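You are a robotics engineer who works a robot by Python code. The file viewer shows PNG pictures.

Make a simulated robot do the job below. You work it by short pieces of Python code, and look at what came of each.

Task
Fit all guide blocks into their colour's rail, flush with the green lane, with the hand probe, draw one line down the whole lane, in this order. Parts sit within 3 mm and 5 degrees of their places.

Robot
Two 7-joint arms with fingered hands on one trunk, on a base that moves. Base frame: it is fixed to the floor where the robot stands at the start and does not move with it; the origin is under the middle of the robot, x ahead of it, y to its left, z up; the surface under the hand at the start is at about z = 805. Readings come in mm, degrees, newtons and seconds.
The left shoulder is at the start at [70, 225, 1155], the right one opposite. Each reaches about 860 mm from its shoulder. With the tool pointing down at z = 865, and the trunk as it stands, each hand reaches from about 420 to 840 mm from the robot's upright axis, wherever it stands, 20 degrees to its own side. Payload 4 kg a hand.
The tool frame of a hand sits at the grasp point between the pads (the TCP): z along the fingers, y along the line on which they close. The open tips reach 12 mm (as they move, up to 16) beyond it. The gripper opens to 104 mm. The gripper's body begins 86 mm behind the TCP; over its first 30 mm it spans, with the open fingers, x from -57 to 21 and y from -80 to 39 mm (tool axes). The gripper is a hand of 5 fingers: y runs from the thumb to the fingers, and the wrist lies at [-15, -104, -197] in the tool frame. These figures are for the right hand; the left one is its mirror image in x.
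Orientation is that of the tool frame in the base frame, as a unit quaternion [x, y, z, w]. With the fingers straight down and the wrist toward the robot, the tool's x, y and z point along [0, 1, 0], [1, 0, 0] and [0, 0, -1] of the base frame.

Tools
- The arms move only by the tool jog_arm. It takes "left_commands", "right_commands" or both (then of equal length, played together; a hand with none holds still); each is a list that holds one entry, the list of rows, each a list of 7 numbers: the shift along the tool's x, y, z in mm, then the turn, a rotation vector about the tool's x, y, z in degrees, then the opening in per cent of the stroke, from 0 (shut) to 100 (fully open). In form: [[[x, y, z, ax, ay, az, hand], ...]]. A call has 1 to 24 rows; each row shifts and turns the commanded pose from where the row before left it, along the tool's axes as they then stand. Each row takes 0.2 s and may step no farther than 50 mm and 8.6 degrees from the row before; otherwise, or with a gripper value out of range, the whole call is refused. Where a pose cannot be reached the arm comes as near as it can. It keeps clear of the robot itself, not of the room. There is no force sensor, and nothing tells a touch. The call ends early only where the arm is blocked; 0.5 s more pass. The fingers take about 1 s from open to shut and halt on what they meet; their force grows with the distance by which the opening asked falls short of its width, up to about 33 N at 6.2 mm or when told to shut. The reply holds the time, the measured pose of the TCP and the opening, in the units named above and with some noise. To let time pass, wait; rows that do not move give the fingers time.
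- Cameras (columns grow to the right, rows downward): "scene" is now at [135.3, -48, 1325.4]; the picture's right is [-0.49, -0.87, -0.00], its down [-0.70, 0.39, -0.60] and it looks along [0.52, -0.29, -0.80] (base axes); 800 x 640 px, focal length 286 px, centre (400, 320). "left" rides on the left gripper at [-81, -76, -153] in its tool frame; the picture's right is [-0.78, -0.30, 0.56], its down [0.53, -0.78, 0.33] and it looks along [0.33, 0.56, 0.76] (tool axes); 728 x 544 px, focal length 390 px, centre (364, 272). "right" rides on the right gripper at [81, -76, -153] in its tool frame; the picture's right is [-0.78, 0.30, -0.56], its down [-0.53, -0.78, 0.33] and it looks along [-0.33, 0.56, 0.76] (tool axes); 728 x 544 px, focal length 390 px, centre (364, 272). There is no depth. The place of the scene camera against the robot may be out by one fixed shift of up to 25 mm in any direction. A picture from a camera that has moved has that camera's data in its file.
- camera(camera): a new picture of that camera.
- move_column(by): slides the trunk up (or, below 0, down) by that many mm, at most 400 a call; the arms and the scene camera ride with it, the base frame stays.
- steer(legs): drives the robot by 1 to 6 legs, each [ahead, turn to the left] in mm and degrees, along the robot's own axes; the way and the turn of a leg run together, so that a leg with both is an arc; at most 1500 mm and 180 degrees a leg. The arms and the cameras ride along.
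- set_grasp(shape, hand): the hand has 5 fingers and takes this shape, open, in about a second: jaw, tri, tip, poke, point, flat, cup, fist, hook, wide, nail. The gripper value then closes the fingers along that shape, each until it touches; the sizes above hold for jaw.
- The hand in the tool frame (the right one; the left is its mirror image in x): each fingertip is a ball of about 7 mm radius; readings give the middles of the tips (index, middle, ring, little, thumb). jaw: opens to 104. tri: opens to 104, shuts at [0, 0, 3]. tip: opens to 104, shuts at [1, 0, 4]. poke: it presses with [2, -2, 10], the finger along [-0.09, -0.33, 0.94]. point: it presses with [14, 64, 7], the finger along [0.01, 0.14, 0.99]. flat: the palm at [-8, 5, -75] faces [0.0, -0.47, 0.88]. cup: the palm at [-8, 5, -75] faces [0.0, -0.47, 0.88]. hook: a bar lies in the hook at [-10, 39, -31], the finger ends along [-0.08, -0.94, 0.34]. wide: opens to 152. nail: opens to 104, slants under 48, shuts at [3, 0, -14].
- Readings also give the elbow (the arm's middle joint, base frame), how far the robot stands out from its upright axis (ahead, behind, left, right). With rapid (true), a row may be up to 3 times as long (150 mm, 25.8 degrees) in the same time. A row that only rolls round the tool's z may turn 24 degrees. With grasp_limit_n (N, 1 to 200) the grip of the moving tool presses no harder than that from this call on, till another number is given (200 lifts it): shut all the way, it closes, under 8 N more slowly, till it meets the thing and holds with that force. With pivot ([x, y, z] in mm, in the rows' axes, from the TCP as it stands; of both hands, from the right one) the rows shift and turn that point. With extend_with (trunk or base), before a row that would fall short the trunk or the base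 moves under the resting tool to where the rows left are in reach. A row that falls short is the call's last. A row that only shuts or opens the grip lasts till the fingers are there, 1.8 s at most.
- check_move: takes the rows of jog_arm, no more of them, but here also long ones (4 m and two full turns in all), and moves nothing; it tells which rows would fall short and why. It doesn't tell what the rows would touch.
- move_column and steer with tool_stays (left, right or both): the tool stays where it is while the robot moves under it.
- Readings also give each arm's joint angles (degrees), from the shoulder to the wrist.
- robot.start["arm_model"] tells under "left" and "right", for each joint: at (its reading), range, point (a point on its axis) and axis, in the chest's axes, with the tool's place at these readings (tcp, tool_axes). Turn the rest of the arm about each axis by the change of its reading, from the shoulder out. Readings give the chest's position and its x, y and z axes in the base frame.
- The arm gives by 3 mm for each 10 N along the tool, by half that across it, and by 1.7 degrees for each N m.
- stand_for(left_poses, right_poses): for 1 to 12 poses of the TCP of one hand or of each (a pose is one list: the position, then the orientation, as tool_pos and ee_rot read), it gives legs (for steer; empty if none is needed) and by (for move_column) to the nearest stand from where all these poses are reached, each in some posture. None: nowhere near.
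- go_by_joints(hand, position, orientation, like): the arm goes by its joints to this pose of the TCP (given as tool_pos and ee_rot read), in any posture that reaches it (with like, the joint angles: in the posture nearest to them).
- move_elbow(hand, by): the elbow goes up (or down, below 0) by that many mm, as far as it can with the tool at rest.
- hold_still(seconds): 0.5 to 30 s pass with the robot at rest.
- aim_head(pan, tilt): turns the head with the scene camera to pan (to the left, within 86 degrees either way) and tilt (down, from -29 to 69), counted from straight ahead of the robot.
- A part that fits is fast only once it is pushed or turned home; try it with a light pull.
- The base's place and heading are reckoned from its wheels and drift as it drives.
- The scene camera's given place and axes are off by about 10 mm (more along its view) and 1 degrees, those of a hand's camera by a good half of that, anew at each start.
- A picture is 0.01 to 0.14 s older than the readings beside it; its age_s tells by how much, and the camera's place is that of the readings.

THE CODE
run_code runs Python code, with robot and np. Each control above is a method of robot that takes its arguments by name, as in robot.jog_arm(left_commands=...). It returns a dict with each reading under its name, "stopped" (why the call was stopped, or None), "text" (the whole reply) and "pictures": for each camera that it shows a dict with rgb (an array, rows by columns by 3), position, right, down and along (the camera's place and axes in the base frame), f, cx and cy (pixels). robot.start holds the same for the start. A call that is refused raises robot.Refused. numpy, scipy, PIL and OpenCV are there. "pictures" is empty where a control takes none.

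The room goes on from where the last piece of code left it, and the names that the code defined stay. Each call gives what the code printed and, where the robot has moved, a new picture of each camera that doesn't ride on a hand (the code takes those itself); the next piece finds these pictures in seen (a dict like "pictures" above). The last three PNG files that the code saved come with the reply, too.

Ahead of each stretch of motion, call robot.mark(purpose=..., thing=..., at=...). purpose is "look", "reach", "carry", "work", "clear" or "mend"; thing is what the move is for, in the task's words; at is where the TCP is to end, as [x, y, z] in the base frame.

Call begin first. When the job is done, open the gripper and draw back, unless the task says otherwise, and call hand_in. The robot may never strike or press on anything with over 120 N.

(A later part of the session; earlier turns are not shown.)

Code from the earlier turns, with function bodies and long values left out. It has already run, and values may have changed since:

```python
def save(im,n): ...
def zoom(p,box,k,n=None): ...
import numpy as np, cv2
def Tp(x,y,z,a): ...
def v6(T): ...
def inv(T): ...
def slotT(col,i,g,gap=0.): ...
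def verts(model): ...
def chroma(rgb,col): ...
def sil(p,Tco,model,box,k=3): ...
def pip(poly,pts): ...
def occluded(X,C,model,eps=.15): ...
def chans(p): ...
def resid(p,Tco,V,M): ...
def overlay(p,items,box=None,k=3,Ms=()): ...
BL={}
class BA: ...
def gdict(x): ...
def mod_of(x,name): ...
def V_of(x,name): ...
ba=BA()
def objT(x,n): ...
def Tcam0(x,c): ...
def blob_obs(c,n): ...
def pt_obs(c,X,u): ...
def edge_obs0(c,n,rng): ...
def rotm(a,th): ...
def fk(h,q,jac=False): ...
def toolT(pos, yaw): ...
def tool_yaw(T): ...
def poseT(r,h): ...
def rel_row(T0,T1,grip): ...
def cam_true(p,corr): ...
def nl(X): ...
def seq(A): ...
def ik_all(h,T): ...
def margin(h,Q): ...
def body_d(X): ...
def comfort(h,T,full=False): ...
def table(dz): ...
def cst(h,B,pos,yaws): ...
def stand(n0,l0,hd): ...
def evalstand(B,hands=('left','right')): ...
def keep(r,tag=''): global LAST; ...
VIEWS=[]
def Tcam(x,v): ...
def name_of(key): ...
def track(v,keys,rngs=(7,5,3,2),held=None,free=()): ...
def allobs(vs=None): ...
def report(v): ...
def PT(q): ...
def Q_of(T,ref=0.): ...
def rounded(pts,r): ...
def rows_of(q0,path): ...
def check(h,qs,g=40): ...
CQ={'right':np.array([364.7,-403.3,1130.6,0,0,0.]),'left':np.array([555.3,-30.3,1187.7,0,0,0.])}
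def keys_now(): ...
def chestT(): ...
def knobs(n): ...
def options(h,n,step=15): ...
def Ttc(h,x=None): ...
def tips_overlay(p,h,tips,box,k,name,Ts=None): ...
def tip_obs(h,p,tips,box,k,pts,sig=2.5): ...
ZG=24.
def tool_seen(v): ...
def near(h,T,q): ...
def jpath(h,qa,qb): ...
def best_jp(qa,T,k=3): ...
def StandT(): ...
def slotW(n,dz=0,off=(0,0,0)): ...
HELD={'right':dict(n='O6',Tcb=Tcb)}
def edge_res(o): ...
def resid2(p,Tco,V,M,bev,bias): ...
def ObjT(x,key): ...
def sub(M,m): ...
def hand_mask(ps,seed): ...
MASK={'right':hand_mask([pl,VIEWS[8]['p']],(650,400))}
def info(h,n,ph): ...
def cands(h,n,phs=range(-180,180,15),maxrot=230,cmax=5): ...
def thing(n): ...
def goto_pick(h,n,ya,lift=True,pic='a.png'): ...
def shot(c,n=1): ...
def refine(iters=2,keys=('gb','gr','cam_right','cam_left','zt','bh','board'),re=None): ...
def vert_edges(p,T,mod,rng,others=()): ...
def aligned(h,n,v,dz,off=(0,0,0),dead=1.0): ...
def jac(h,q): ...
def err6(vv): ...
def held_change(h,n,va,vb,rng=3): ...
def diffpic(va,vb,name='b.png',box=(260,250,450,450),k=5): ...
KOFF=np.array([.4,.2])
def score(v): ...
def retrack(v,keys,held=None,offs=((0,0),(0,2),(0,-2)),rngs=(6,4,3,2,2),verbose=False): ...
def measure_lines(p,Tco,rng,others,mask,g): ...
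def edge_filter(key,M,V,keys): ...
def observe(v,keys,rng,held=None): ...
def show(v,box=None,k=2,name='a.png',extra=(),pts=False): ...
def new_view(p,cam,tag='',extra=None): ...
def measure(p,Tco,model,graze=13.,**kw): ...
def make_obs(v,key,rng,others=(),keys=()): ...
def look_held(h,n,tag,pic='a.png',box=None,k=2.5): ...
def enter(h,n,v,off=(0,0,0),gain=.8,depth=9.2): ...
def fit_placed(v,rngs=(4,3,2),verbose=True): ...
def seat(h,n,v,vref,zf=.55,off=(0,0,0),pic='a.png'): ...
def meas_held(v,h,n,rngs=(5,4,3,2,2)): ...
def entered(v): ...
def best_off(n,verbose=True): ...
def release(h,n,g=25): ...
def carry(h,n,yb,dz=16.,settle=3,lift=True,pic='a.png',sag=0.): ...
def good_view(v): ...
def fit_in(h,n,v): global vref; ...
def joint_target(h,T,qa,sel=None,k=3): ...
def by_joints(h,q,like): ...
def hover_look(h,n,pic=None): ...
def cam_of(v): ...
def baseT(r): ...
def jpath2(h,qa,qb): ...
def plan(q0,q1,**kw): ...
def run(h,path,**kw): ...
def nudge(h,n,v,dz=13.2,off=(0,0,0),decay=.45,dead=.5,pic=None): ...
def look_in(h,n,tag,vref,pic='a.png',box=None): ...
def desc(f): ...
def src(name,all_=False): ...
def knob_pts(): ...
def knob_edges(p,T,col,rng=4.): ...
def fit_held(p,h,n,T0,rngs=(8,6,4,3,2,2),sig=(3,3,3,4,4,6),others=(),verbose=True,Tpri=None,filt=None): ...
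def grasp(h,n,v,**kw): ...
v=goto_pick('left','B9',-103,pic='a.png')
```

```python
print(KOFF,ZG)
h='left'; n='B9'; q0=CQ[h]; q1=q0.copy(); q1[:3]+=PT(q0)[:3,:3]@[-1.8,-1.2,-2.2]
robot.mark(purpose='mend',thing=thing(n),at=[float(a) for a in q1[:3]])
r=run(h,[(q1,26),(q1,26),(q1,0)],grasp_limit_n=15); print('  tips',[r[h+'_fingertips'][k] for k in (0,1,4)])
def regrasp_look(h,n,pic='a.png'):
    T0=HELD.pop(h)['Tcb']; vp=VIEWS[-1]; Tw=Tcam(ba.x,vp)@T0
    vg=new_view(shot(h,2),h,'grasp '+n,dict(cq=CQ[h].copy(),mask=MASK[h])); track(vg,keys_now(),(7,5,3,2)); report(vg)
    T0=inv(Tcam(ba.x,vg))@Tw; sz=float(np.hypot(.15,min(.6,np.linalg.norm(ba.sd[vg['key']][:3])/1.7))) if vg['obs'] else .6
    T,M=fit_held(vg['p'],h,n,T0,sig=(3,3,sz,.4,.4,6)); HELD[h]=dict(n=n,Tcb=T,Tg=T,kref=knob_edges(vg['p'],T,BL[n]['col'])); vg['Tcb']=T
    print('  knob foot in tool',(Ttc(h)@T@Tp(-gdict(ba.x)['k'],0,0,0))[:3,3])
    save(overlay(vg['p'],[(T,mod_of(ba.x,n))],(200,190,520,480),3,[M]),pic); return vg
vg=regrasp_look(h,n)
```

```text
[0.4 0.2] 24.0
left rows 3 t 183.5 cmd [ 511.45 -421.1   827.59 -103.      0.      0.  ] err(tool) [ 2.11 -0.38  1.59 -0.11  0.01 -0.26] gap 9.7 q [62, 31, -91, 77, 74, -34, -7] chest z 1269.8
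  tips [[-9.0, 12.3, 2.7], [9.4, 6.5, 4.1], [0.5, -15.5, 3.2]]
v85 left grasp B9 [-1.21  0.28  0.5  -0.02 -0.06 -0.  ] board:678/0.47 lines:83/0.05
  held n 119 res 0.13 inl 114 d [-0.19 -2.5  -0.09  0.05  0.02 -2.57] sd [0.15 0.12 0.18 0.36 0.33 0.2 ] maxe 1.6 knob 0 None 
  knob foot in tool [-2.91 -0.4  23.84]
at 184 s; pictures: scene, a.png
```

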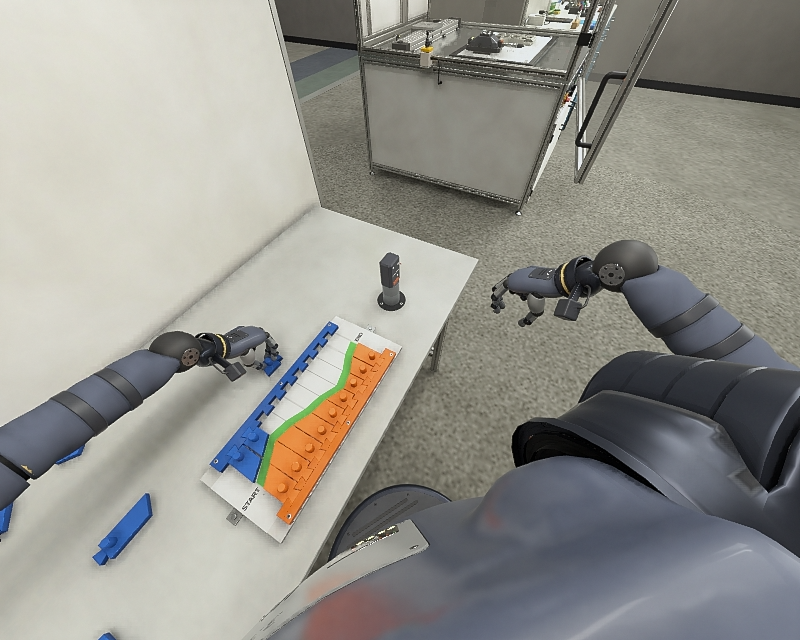

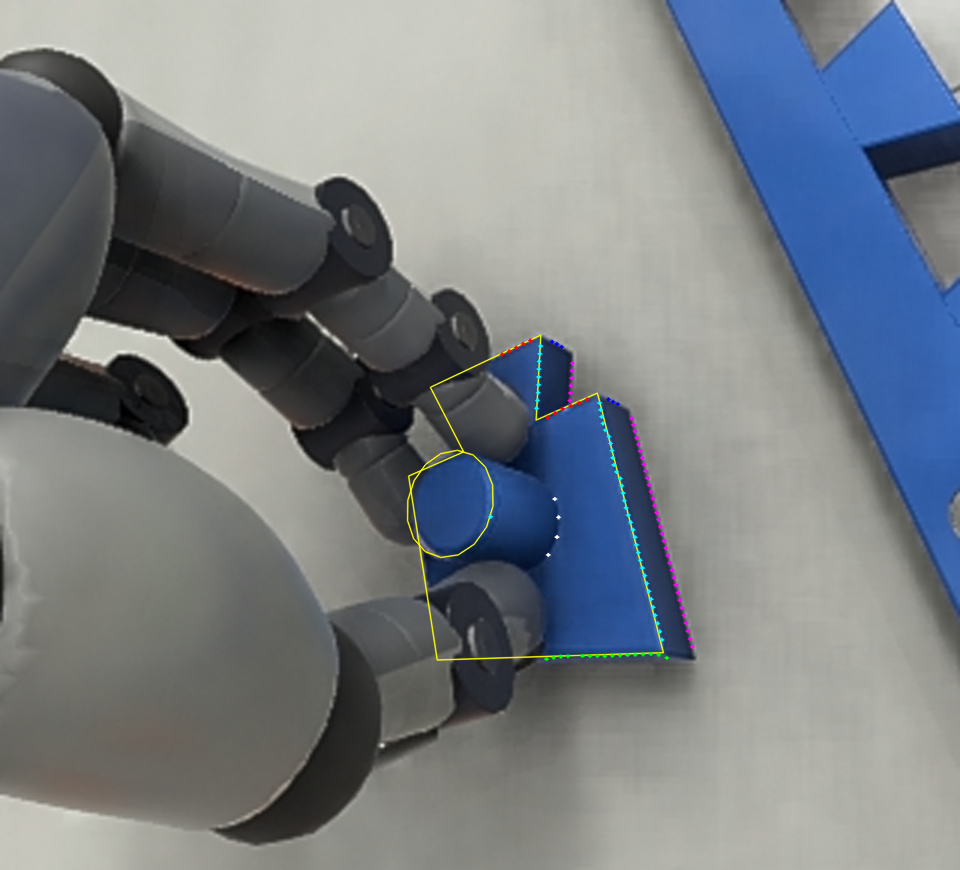

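```python
q0=CQ[h]; q1=q0.copy(); q1[:3]+=PT(q0)[:3,:3]@[-3.6,-1.0,-.4]
robot.mark(purpose='mend',thing=thing(n),at=[float(a) for a in q1[:3]])
r=run(h,[(q0.copy(),28),(q1,28),(q1,28),(q1,0)],grasp_limit_n=15); print('  tips',[r[h+'_fingertips'][k] for k in (0,1,4)])
vg=regrasp_look(h,n)
```

```text
left rows 4 t 186.3 cmd [ 508.17 -419.31  827.99 -103.      0.      0.  ] err(tool) [ 1.86 -0.95  2.39 -0.11  0.01 -0.26] gap 8.2 q [62, 31, -91, 78, 72, -34, -6] chest z 1269.8
  tips [[-9.0, 9.3, 4.3], [8.7, 8.8, 4.4], [0.0, -13.2, 2.4]]
v86 left grasp B9 [ 0.11 -0.2  -0.55 -0.05 -0.06  0.02] board:652/0.49 lines:88/0.04
  held n 115 res 0.20 inl 112 d [-0.21  0.36 -0.05  0.01  0.32 -1.87] sd [0.15 0.13 0.18 0.36 0.34 0.21] maxe 0.6 knob 0 None 
  knob foot in tool [ 1.57  0.77 24.14]
at 186 s; pictures: scene, a.png
```

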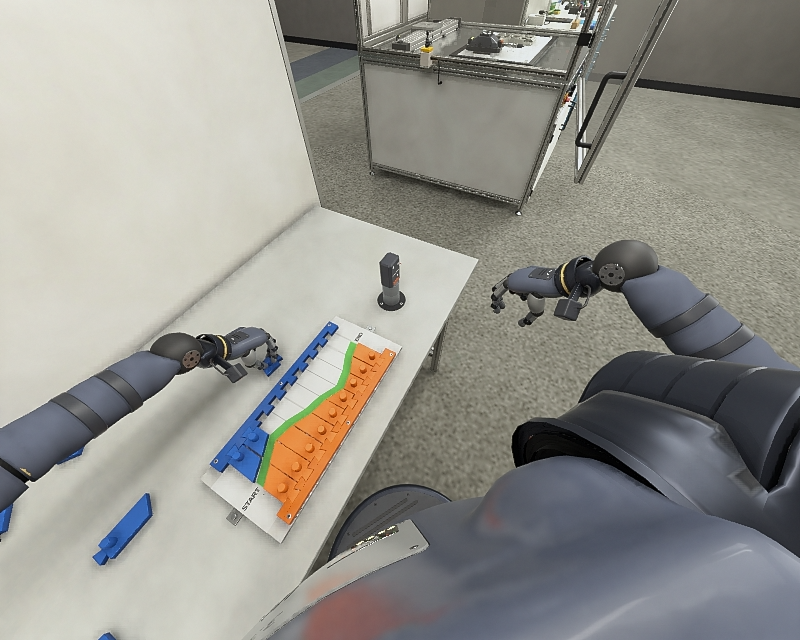

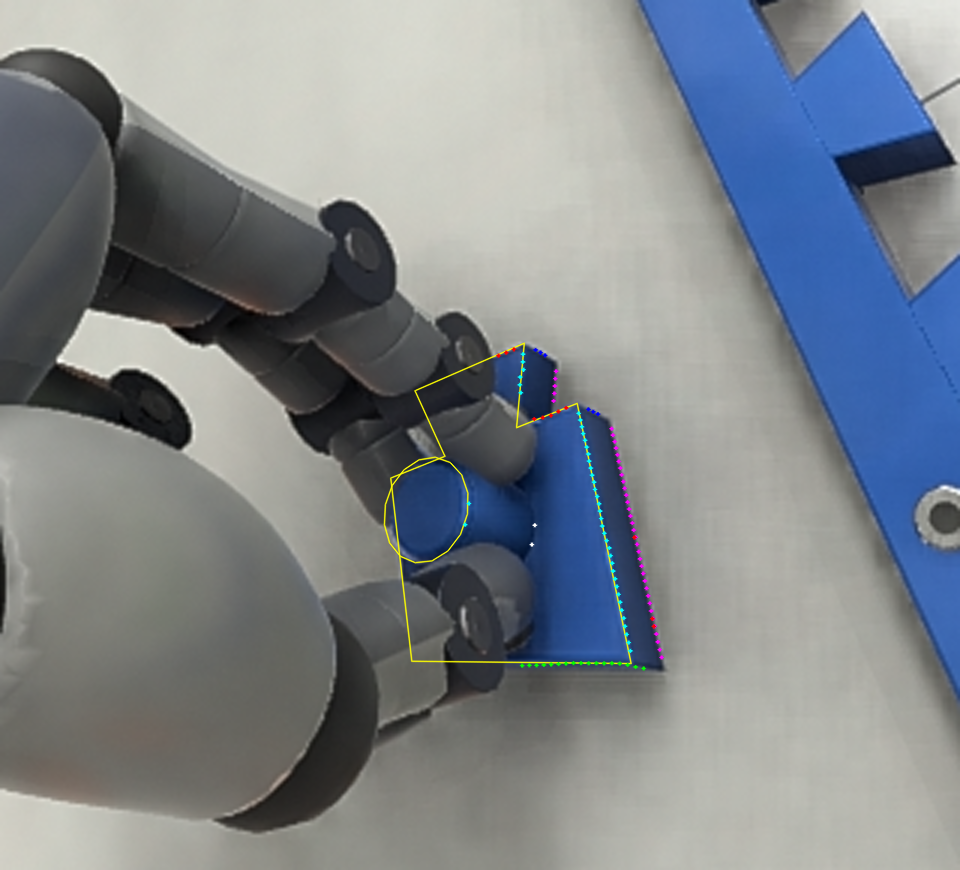

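```python
ZG=24.8
v=carry('left','B9',-7,dz=17.5,pic='c.png')
```

```text
left rows 17 t 189.9 cmd [ 438.79 -287.27  852.42   -6.29    0.      0.  ] err(tool) [ 0.55 -0.26 -0.68 -0.01 -0.16  0.11] gap 8.0 q [40, 26, -78, 112, 11, -112, 113] chest z 1269.9
  elbow [516.8, -5.8, 1040.0]
  held n 67 res 0.09 inl 67 d [ 0.19  0.11 -0.05  0.94  1.95  1.88] sd [0.17 0.2  0.29 0.49 0.71 0.4 ] maxe 1.3 knob 13 [ 0.01 -0.02 -0.01] 0.08
v87 left over slot [-0.45 -1.65  1.01 -0.04 -0.03  0.03] board:459/0.18 lines:46/0.18 B1:36/0.20 B2:61/0.25 B3:80/0.21 B4p:52/0.25 B7p:25/0.54
  BLOCK off its place [-1.25  0.85 16.64  0.78  2.47  1.8 ] tool err [-0.69  0.19 -0.21 -0.12  0.06 -0.07] view sd [0.07 0.11 0.06]
  placed B4p [ 0.03  0.4  -1.52] B7p [ 0.18 -0.15  0.28]
at 190 s; pictures: scene, c.png
```

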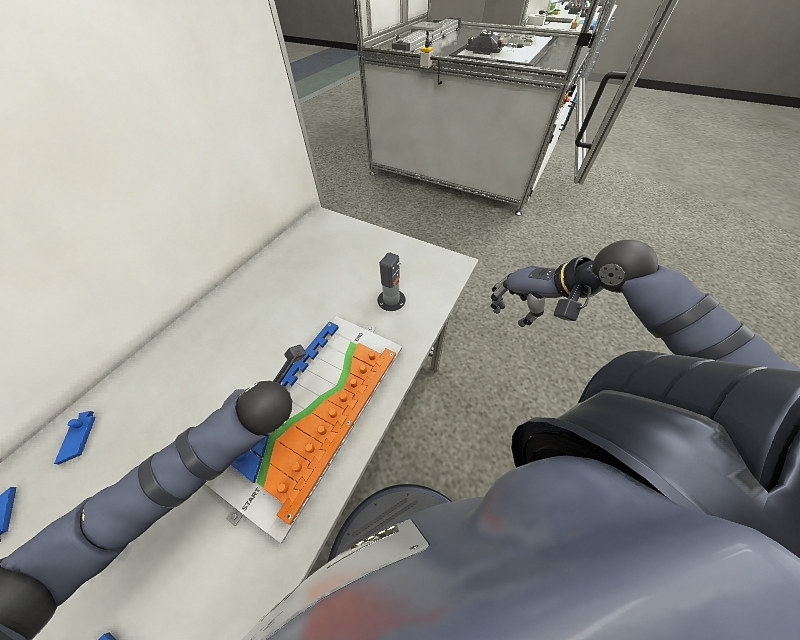

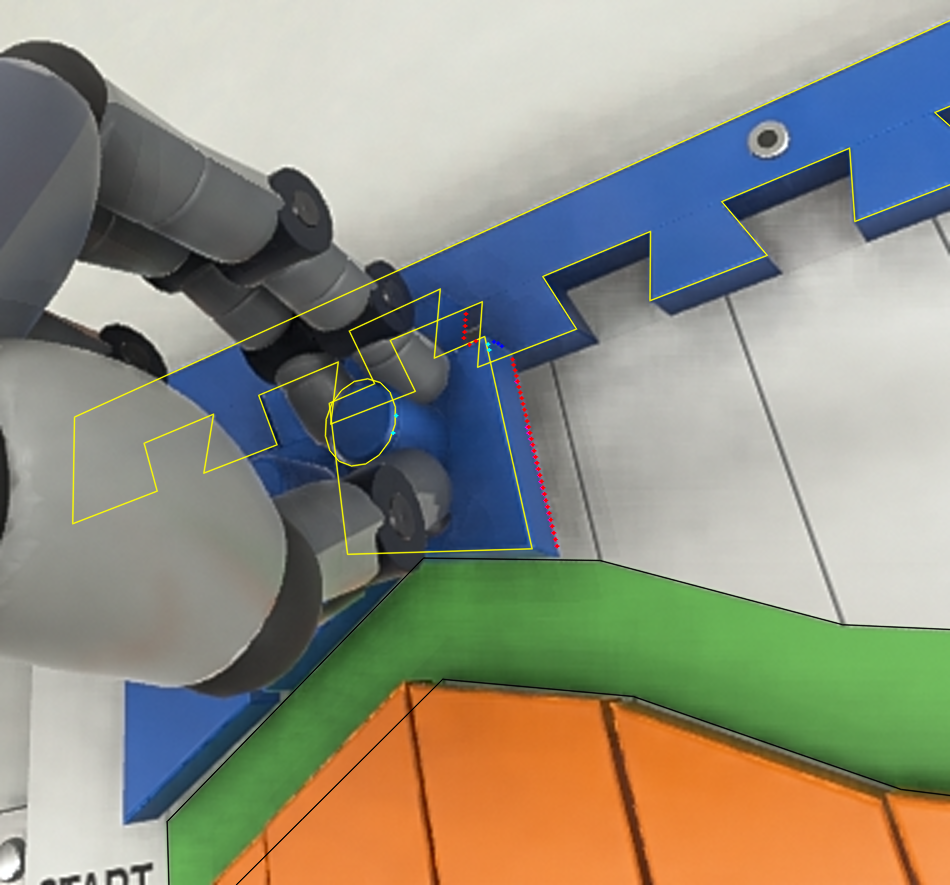

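```python
box=(300,285,440,430)
def compare(v,vg,n,box=box,k=4):
    a=np.concatenate([zoom(vg['p'],box,k),zoom(v['p'],box,k)],1)
    b=np.concatenate([overlay(vg['p'],[(vg['Tcb'],mod_of(ba.x,n))],box,k),overlay(v['p'],[(v['Tcb'],mod_of(ba.x,n))],box,k,[v['Mh']])],1)
    save(np.concatenate([a,b],0),'a.png')
compare(v,vg,'B9'); print(v['Mh']['e'])
```

```text
{(2, 1): (2, 0.2), (3, 0): (2, -0.0), (3, 5): (3, 0.1), (10, 0): (32, 0.1), (10, 2): (21, -0.3), (12, 0): (5, 0.1), (16, 1): (2, 0.2)}
at 190 s; pictures: a.png
```

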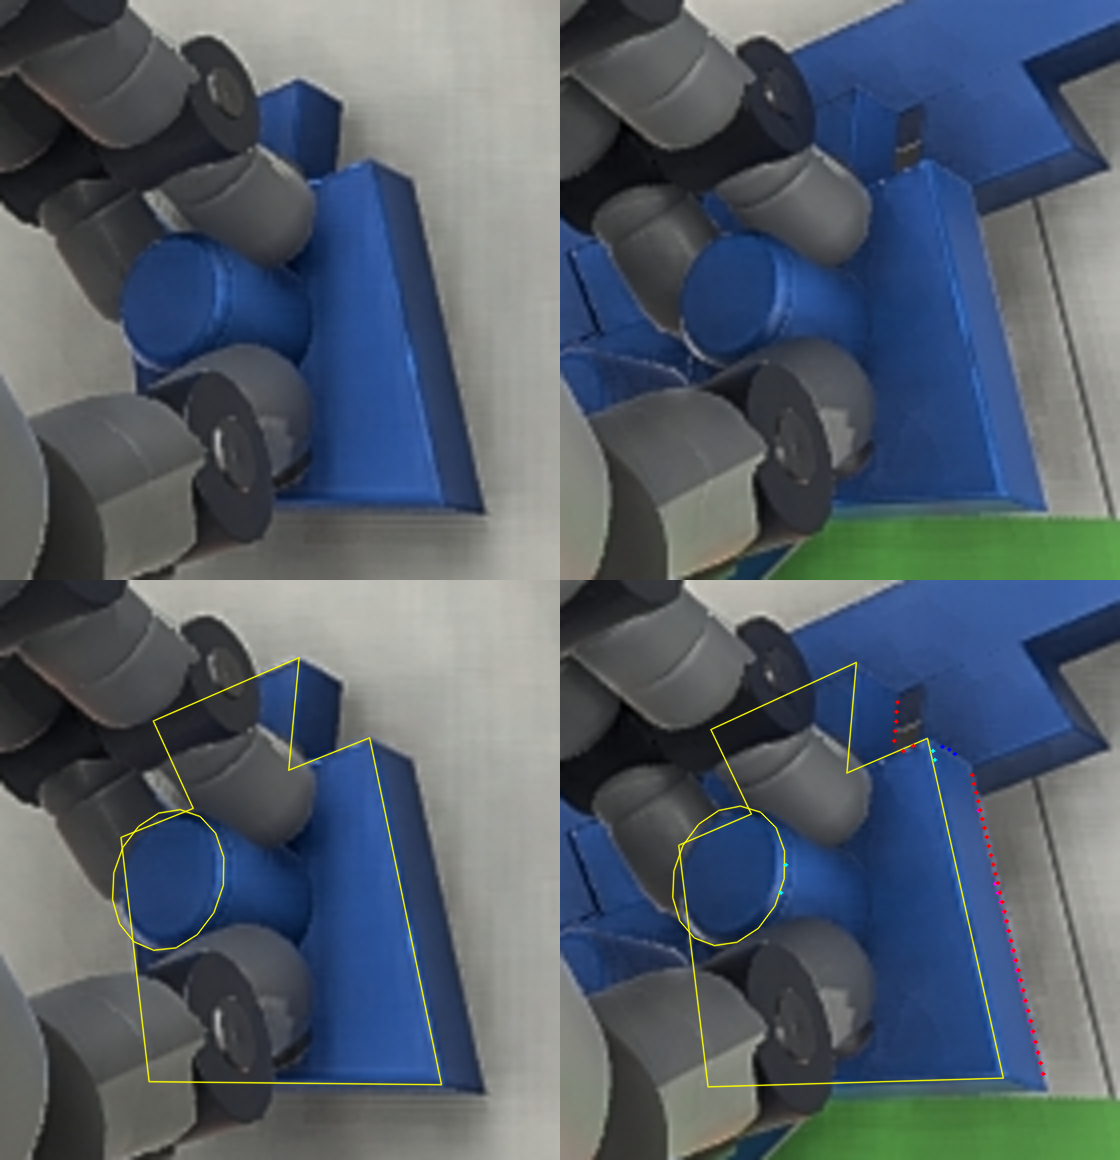

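```python
v,ok=fit_in('left','B9',v); print(ok)
```

```text
aim y -0.00 turn 0.00 least margin 0.58 [(1, array([-0.44, -0.15,  0.28]))]
  nudge [ 0.51 -0.25 -3.86 -1.82 -1.98 -0.71]
left rows 2 t 190.7 cmd [ 439.3  -287.52  848.56   -8.11   -1.98   -0.71] err(tool) [ 1.48  1.12 -0.72  0.14  0.03 -0.25] gap 7.9 q [40, 26, -80, 112, 8, -111, 114] chest z 1269.9
  held n 69 res 0.08 inl 69 d [ 0.29  0.1  -0.02  1.31  2.47  2.07] sd [0.16 0.2  0.29 0.49 0.64 0.37] maxe 1.2 knob 16 [-0.05 -0.02 -0.24] 0.2
v88 left at slot [ 0.98 -0.2  -0.08 -0.07  0.05  0.06] board:457/0.16 lines:41/0.18 B1:30/0.27 B2:56/0.26 B3:81/0.20 B4p:60/0.16 B7p:24/0.27
  BLOCK off its place [ 1.22  0.22 12.78  0.82  0.89  0.61] tool err [ 0.26 -0.27 -0.66 -0.09  0.02  0.34] view sd [0.07 0.11 0.06]
  enter [-0.96  0.25 -0.3  -0.61  0.    0.  ]
left rows 3 t 191.6 cmd [ 438.34 -287.27  845.06   -8.72   -1.98   -0.71] err(tool) [ 1.42  0.85  0.07  0.05 -0.04 -0.12] gap 7.8 q [40, 26, -80, 112, 8, -110, 113] chest z 1269.9
  tips [[-7.6, 8.8, 4.1], [9.9, 8.5, 2.8], [0.0, -11.7, 2.6]]
  v89 entering in-hand change [-0.18  0.19 -0.12  0.46 -0.12 -0.36] 
  BLOCK off its place [ 0.37  0.09  8.48  1.38  0.78 -0.59] tool err [ 0.45 -0.49 -1.38]
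left rows 2 t 192.3 cmd [ 438.08 -287.37  837.13   -8.31   -1.98   -0.71] err(tool) [ 0.09  1.53 -0.22 -0.02  0.04 -0.28] gap 7.8 q [39, 26, -80, 110, 7, -109, 114] chest z 1270.0
  v90 seated in-hand change [-0.24  0.31  0.01  0.86 -1.13  0.28] 
  BLOCK off its place [ 0.72  0.18  1.43  1.84 -0.24  0.63] tool err [ 0.64 -0.93 -0.91]
True
at 192 s; pictures: scene, a.png, b.png
```

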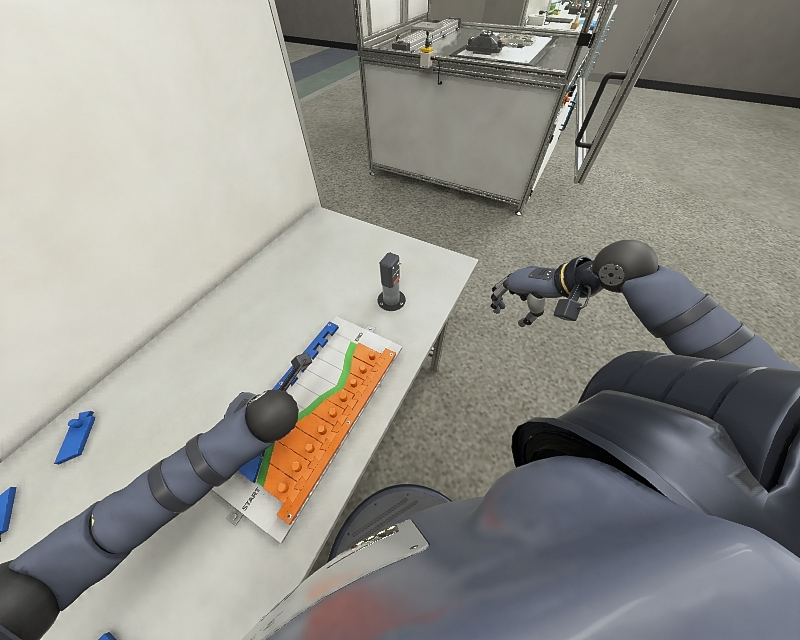

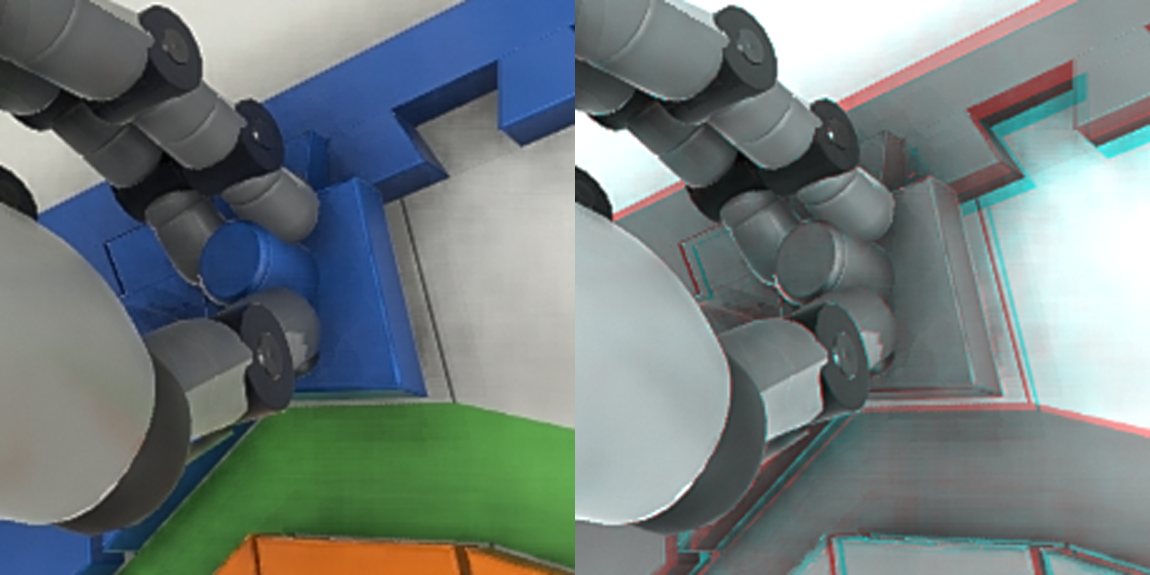

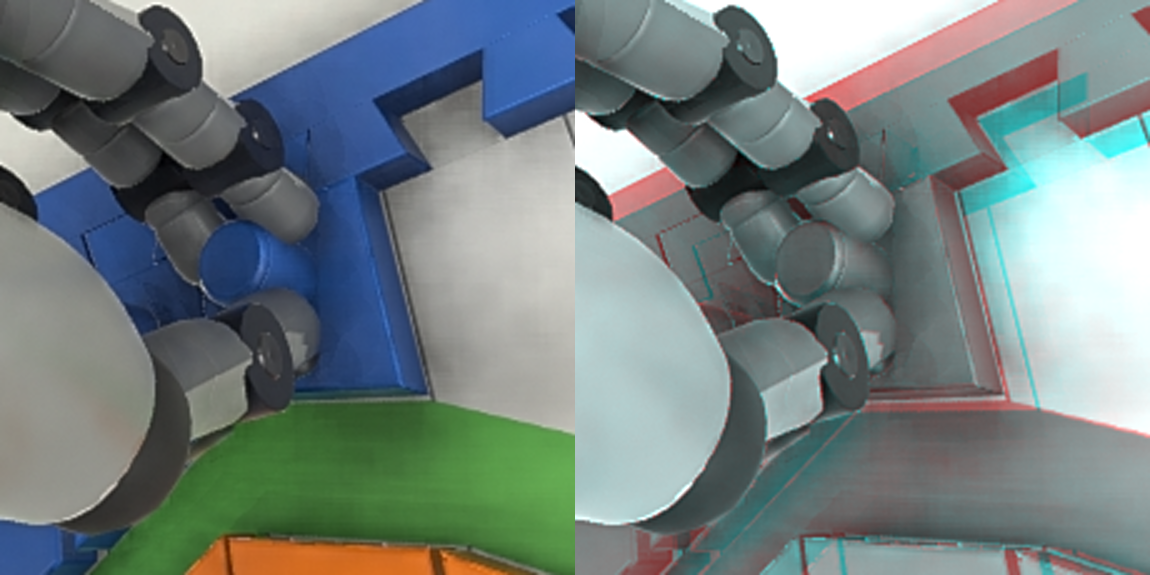

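```python
for n in ['B5']:
    print(n, knobs(n)[0][:3,3], knobs(n)[1][:3,3]); 
    for c in cands('left',n): print('   ',c)
```

```text
B5 [647.95 198.13 801.47] [ 429.13 -324.37  810.65]
    (-180, -104, -196, 188, 0.0, 0.29)
    (-165, -89, -181, 173, 0.0, 0.33)
    (-150, -74, -166, 158, 0.0, 0.3)
    (-135, -59, -151, 143, 0.0, 0.27)
    (-120, -44, -136, 128, 0.0, 0.28)
    (-105, -29, -121, 113, 0.0, 0.33)
    (-90, -14, -106, 98, 0.1, 0.29)
    (-75, 1, -91, 102, 0.0, 0.35)
    (-60, 16, -76, 117, 0.0, 0.38)
    (-45, 31, -61, 132, 0.0, 0.32)
    (-30, 46, -46, 147, 0.1, 0.28)
    (-15, 61, -31, 162, 0.0, 0.25)
    (0, 76, -16, 177, 0.1, 0.29)
    (15, 91, -1, 192, 0.2, 0.36)
    (90, -194, -286, 278, 0.3, 0.27)
    (105, -179, -271, 263, 0.2, 0.34)
    (120, -164, -256, 248, 0.1, 0.47)
    (135, -149, -241, 233, 0.0, 0.46)
    (150, -134, -226, 218, 0.0, 0.3)
    (165, -119, -211, 203, 0.0, 0.28)
at 192 s; pictures: scene
```

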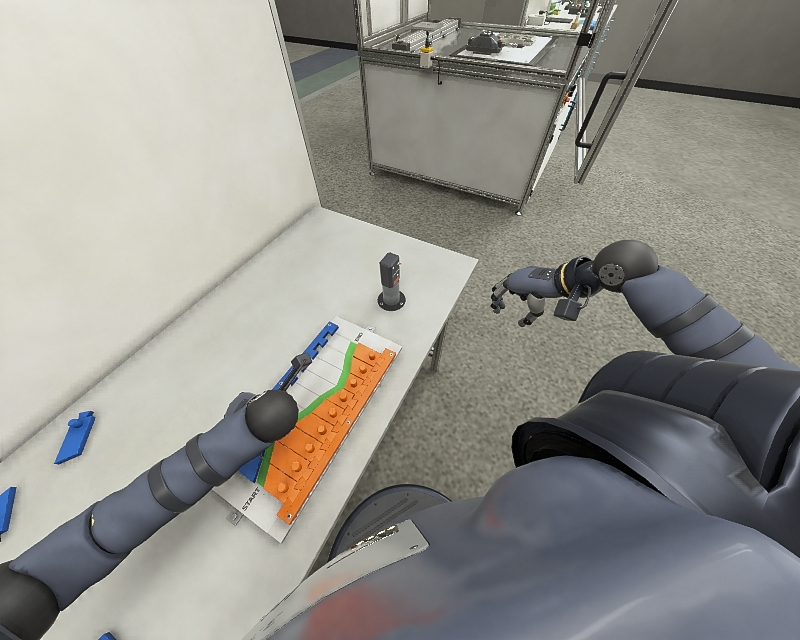

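```python
release('left','B9')
v=goto_pick('left','B5',44,pic='a.png')
```

```text
left rows 1 t 193.8 cmd [ 438.08 -287.37  837.13   -8.31   -1.98   -0.71] err(tool) [-0.28  0.93  1.07 -0.02  0.04 -0.12] gap 27.8 q [39, 26, -80, 110, 7, -109, 114] chest z 1269.9
left rows 13 t 196.9 cmd [647.95 198.13 866.27  44.     0.     0.  ] err(tool) [1.18 2.19 2.57 0.3  0.12 0.05] gap 39.9 q [34, 104, -93, 120, 29, -62, 147] chest z 1272.7
v91 left hover B5 [ 0.58  0.36 -0.59 -0.01  0.04  0.03] B5:72/0.15
  tool seen - cmd [-0.92 -0.75 -2.89 -0.05  0.17  0.15]
at 197 s; pictures: scene, a.png
```

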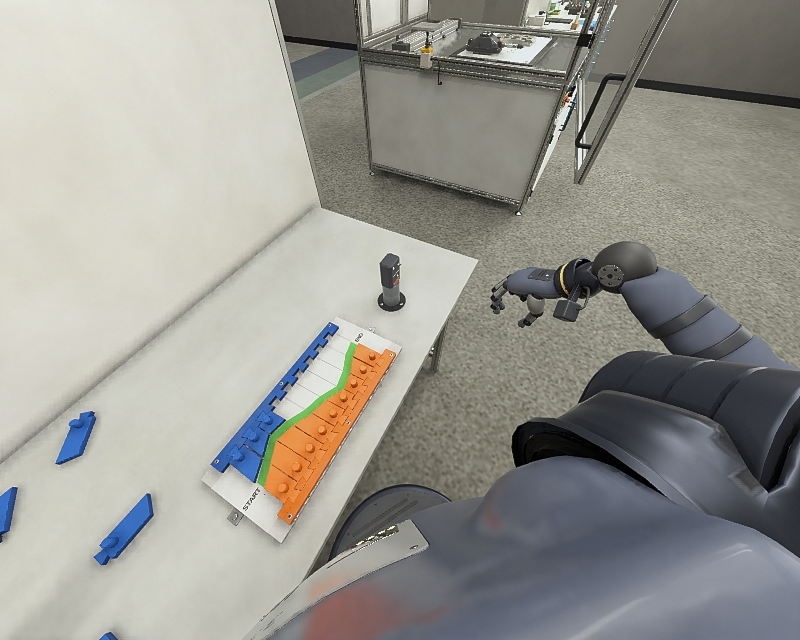

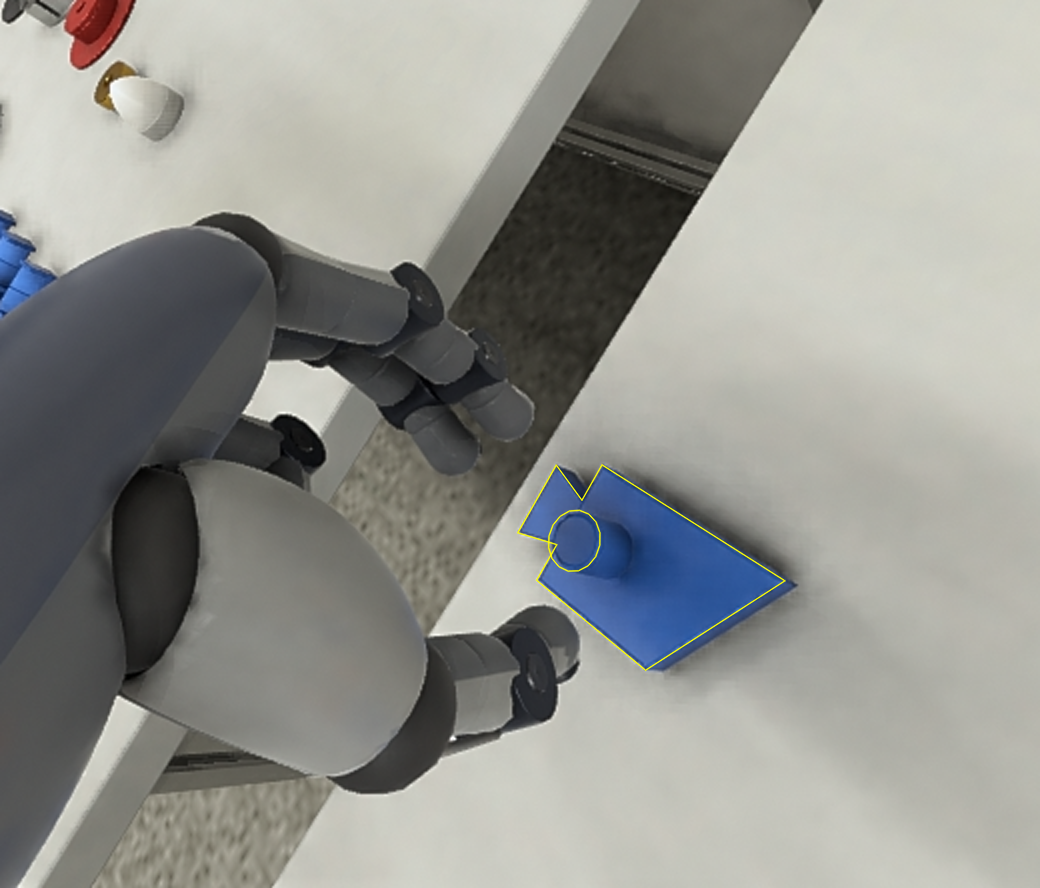

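```python
vg=grasp('left','B5',v,pic='b.png')
v=carry('left','B5',-48,dz=17.5,pic='c.png'); compare(v,vg,'B5',(300,285,480,430),3.2); print(v['Mh']['e'])
```

```text
left rows 4 t 199.1 cmd [647.89 198.61 827.43  44.     0.     0.  ] err(tool) [-2.2  -0.03  1.53  0.04  0.11  0.05] gap 7.7 q [32, 98, -95, 115, 26, -61, 151] chest z 1272.7
  tips [[-8.7, 9.6, 3.9], [8.4, 9.5, 3.7], [-0.6, -12.8, 4.1]]
v92 left grasp B5 [0. 0. 0. 0. 0. 0.] 
  held n 138 res 0.08 inl 137 d [-0.36  0.91 -0.48 -0.15  0.14  0.28] sd [0.25 0.2  0.51 0.36 0.36 0.11] maxe 1.0 knob 0 None 
  knob foot in tool [ 0.32  0.43 23.98] sz 0.60 tool err [-0.92 -1.21 -2.45]
left rows 18 t 202.8 cmd [ 428.01 -324.08  852.19  -49.04    0.      0.  ] err(tool) [ 0.11  0.92 -0.11 -0.08  0.21 -0.01] gap 5.6 q [52, 34, -90, 115, 15, -81, 87] chest z 1270.8
  elbow [563.8, 4.5, 1095.1]
  held n 110 res 0.16 inl 103 d [ 0.16 -0.69 -0.17  0.26  1.3   0.7 ] sd [0.18 0.12 0.27 0.43 0.72 0.13] maxe 1.3 knob 10 [0.06 0.04 0.01] 0.14
v93 left over slot [-0.82 -0.94  0.17  0.08  0.11  0.02] board:502/0.20 lines:82/0.05 O1p:23/0.09 O2p:30/0.74 O7p:24/0.76 B7p:35/0.21 B9p:38/1.00
  BLOCK off its place [ 0.91 -2.06 16.56 -0.04  1.3   0.71] tool err [ 0.62 -1.88 -0.38 -0.08 -0.18  0.01] view sd [0.19 0.15 0.09]
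  placed O1p [ 0.35 -0.33  0.04] O2p [-0.87  0.4   0.87] O7p [-0.84  0.08 -0.21] B7p [ 0.31 -0.22  0.36] B9p [0.01 0.09 1.29]
{(0, 0): (4, -0.1), (1, 1): (33, -0.9), (1, 5): (3, -0.3), (9, 0): (1, -0.0), (9, 2): (27, -0.1), (10, 4): (39, -0.2), (16, 1): (2, 0.2), (16, 3): (1, 0.1)}
at 203 s; pictures: scene, b.png, c.png, a.png
```

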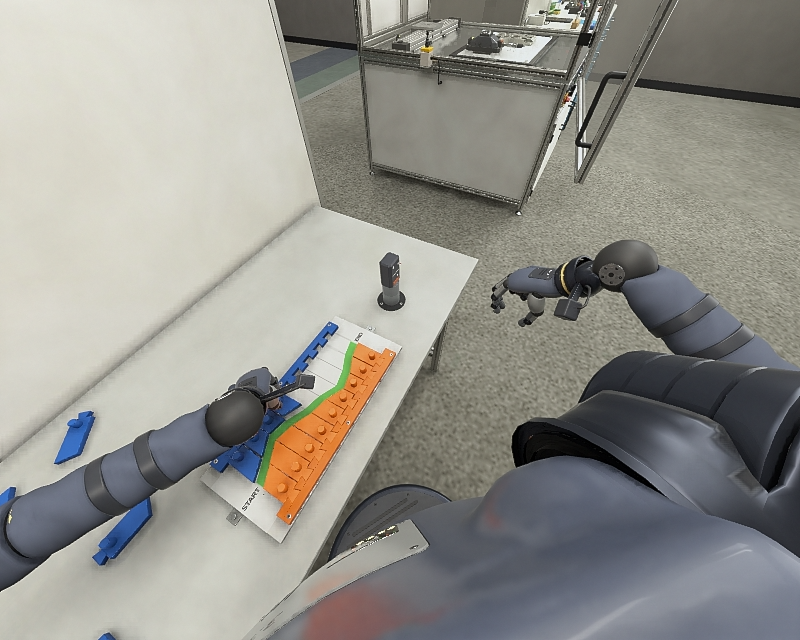

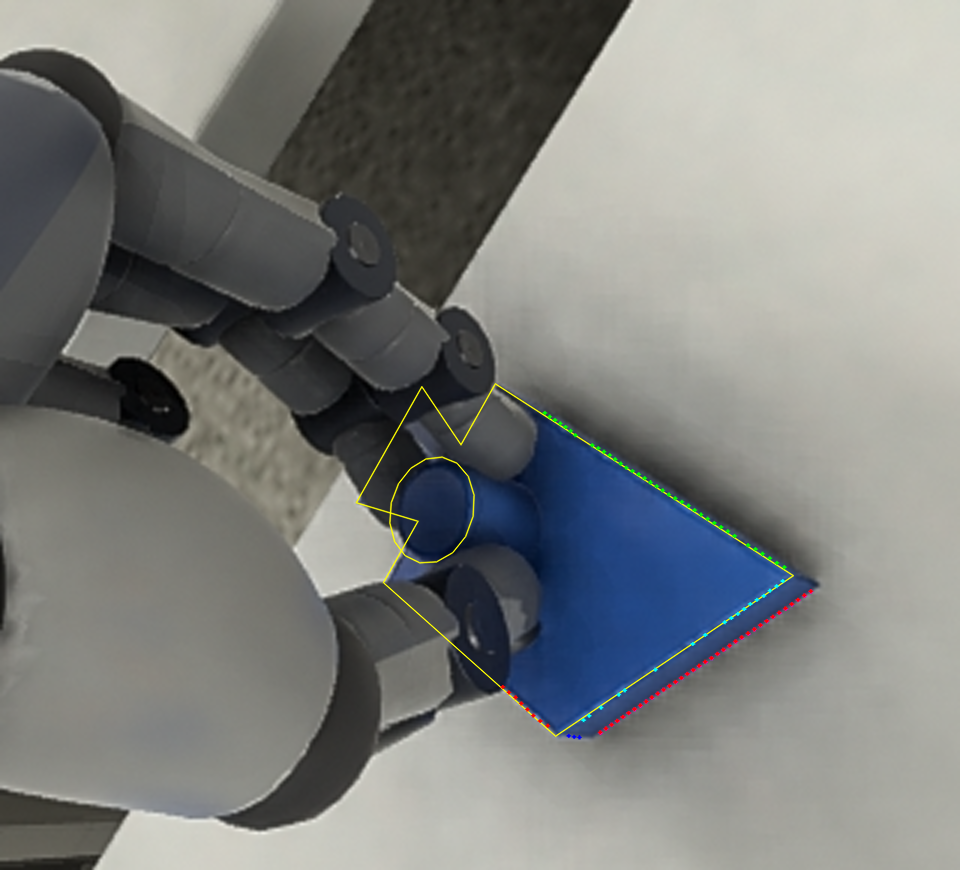

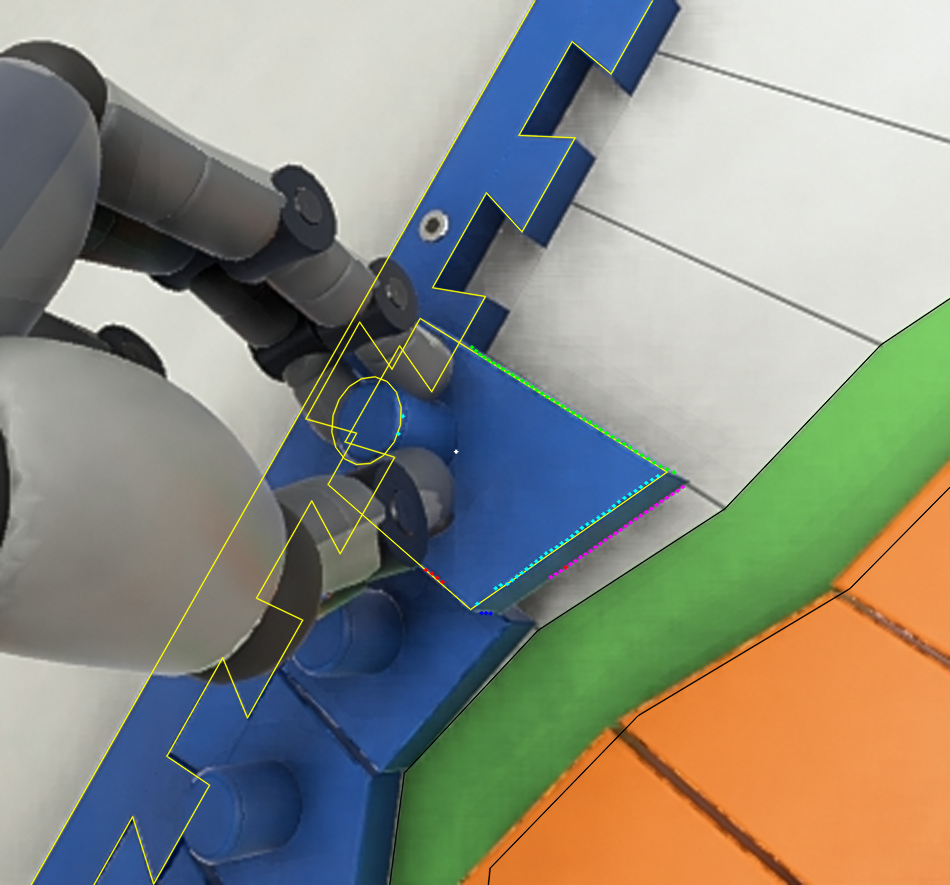

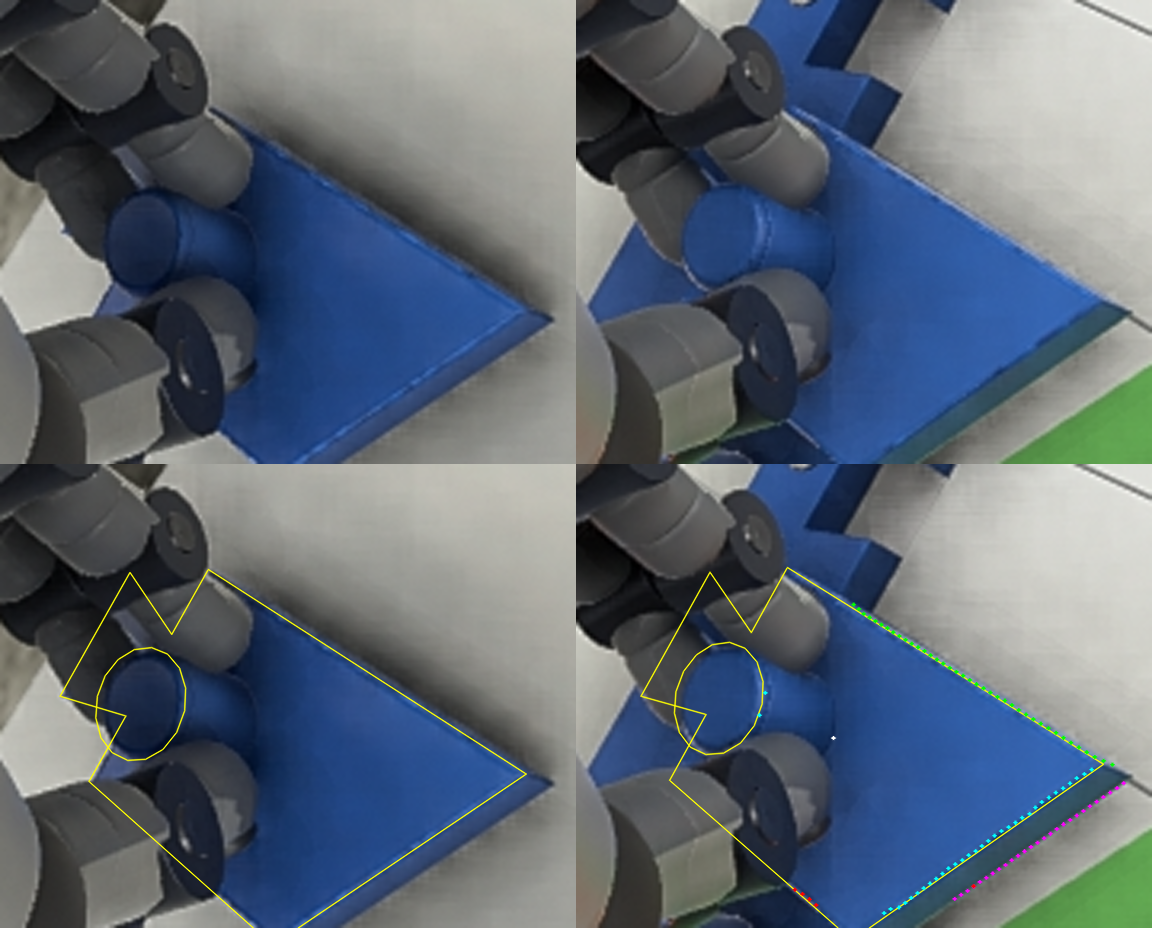

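```python
v,ok=fit_in('left','B5',v); print(ok)
```

```text
aim y -0.10 turn 0.45 least margin 0.48 [(1, array([-0.61,  0.09,  1.29]))]
  nudge [ 0.17  1.38 -3.48 -0.26 -0.77  0.5 ]
left rows 2 t 203.5 cmd [ 428.19 -322.7   848.7   -49.3    -0.77    0.5 ] err(tool) [-0.98  1.93  0.12 -0.11 -0.1  -0.42] gap 5.6 q [51, 34, -90, 115, 13, -81, 88] chest z 1270.8
  held n 113 res 0.17 inl 102 d [ 0.12 -0.61 -0.15 -0.12  1.04  0.69] sd [0.18 0.13 0.27 0.44 0.7  0.13] maxe 1.1 knob 10 [ 0.03  0.03 -0.03] 0.13
v94 left at slot [-1.1  -0.07  0.33  0.02  0.1   0.  ] board:499/0.20 lines:81/0.06 O1p:24/0.24 O2p:31/0.08 O7p:24/0.67 B7p:33/0.09 B9p:38/0.46
  BLOCK off its place [-0.02 -0.94 12.62 -0.64  0.35  0.69] tool err [-0.42 -1.68 -1.13 -0.23  0.1   0.27] view sd [0.18 0.14 0.09]
  enter [ 0.23  0.69 -0.19 -0.24  0.    0.  ]
left rows 3 t 204.4 cmd [ 428.41 -322.01  845.32  -49.54   -0.77    0.5 ] err(tool) [-0.26  1.21  0.33 -0.11 -0.1   0.07] gap 5.2 q [51, 34, -91, 114, 13, -80, 88] chest z 1270.8
  tips [[-8.5, 9.1, 4.5], [7.9, 8.7, 3.9], [-0.6, -11.9, 3.7]]
  v95 entering in-hand change [ 0.03  0.09 -0.08 -0.14  0.39 -0.41] 
  BLOCK off its place [ 0.64 -0.16  9.24 -0.75  0.76 -0.24] tool err [ 0.38 -1.65 -0.93]
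left rows 2 t 205.1 cmd [ 428.02 -321.99  836.63  -49.06   -0.77    0.5 ] err(tool) [ 0.33  1.89 -0.04 -0.26 -0.03 -0.03] gap 5.2 q [50, 34, -91, 113, 12, -80, 88] chest z 1270.9
  v96 seated in-hand change [-0.07  0.19 -0.12 -0.34 -0.54 -0.35] 
  BLOCK off its place [ 0.42 -0.33  1.02 -0.99 -0.22  0.31] tool err [ 0.23 -1.86 -0.68]
True
at 205 s; pictures: scene, a.png, b.png
```

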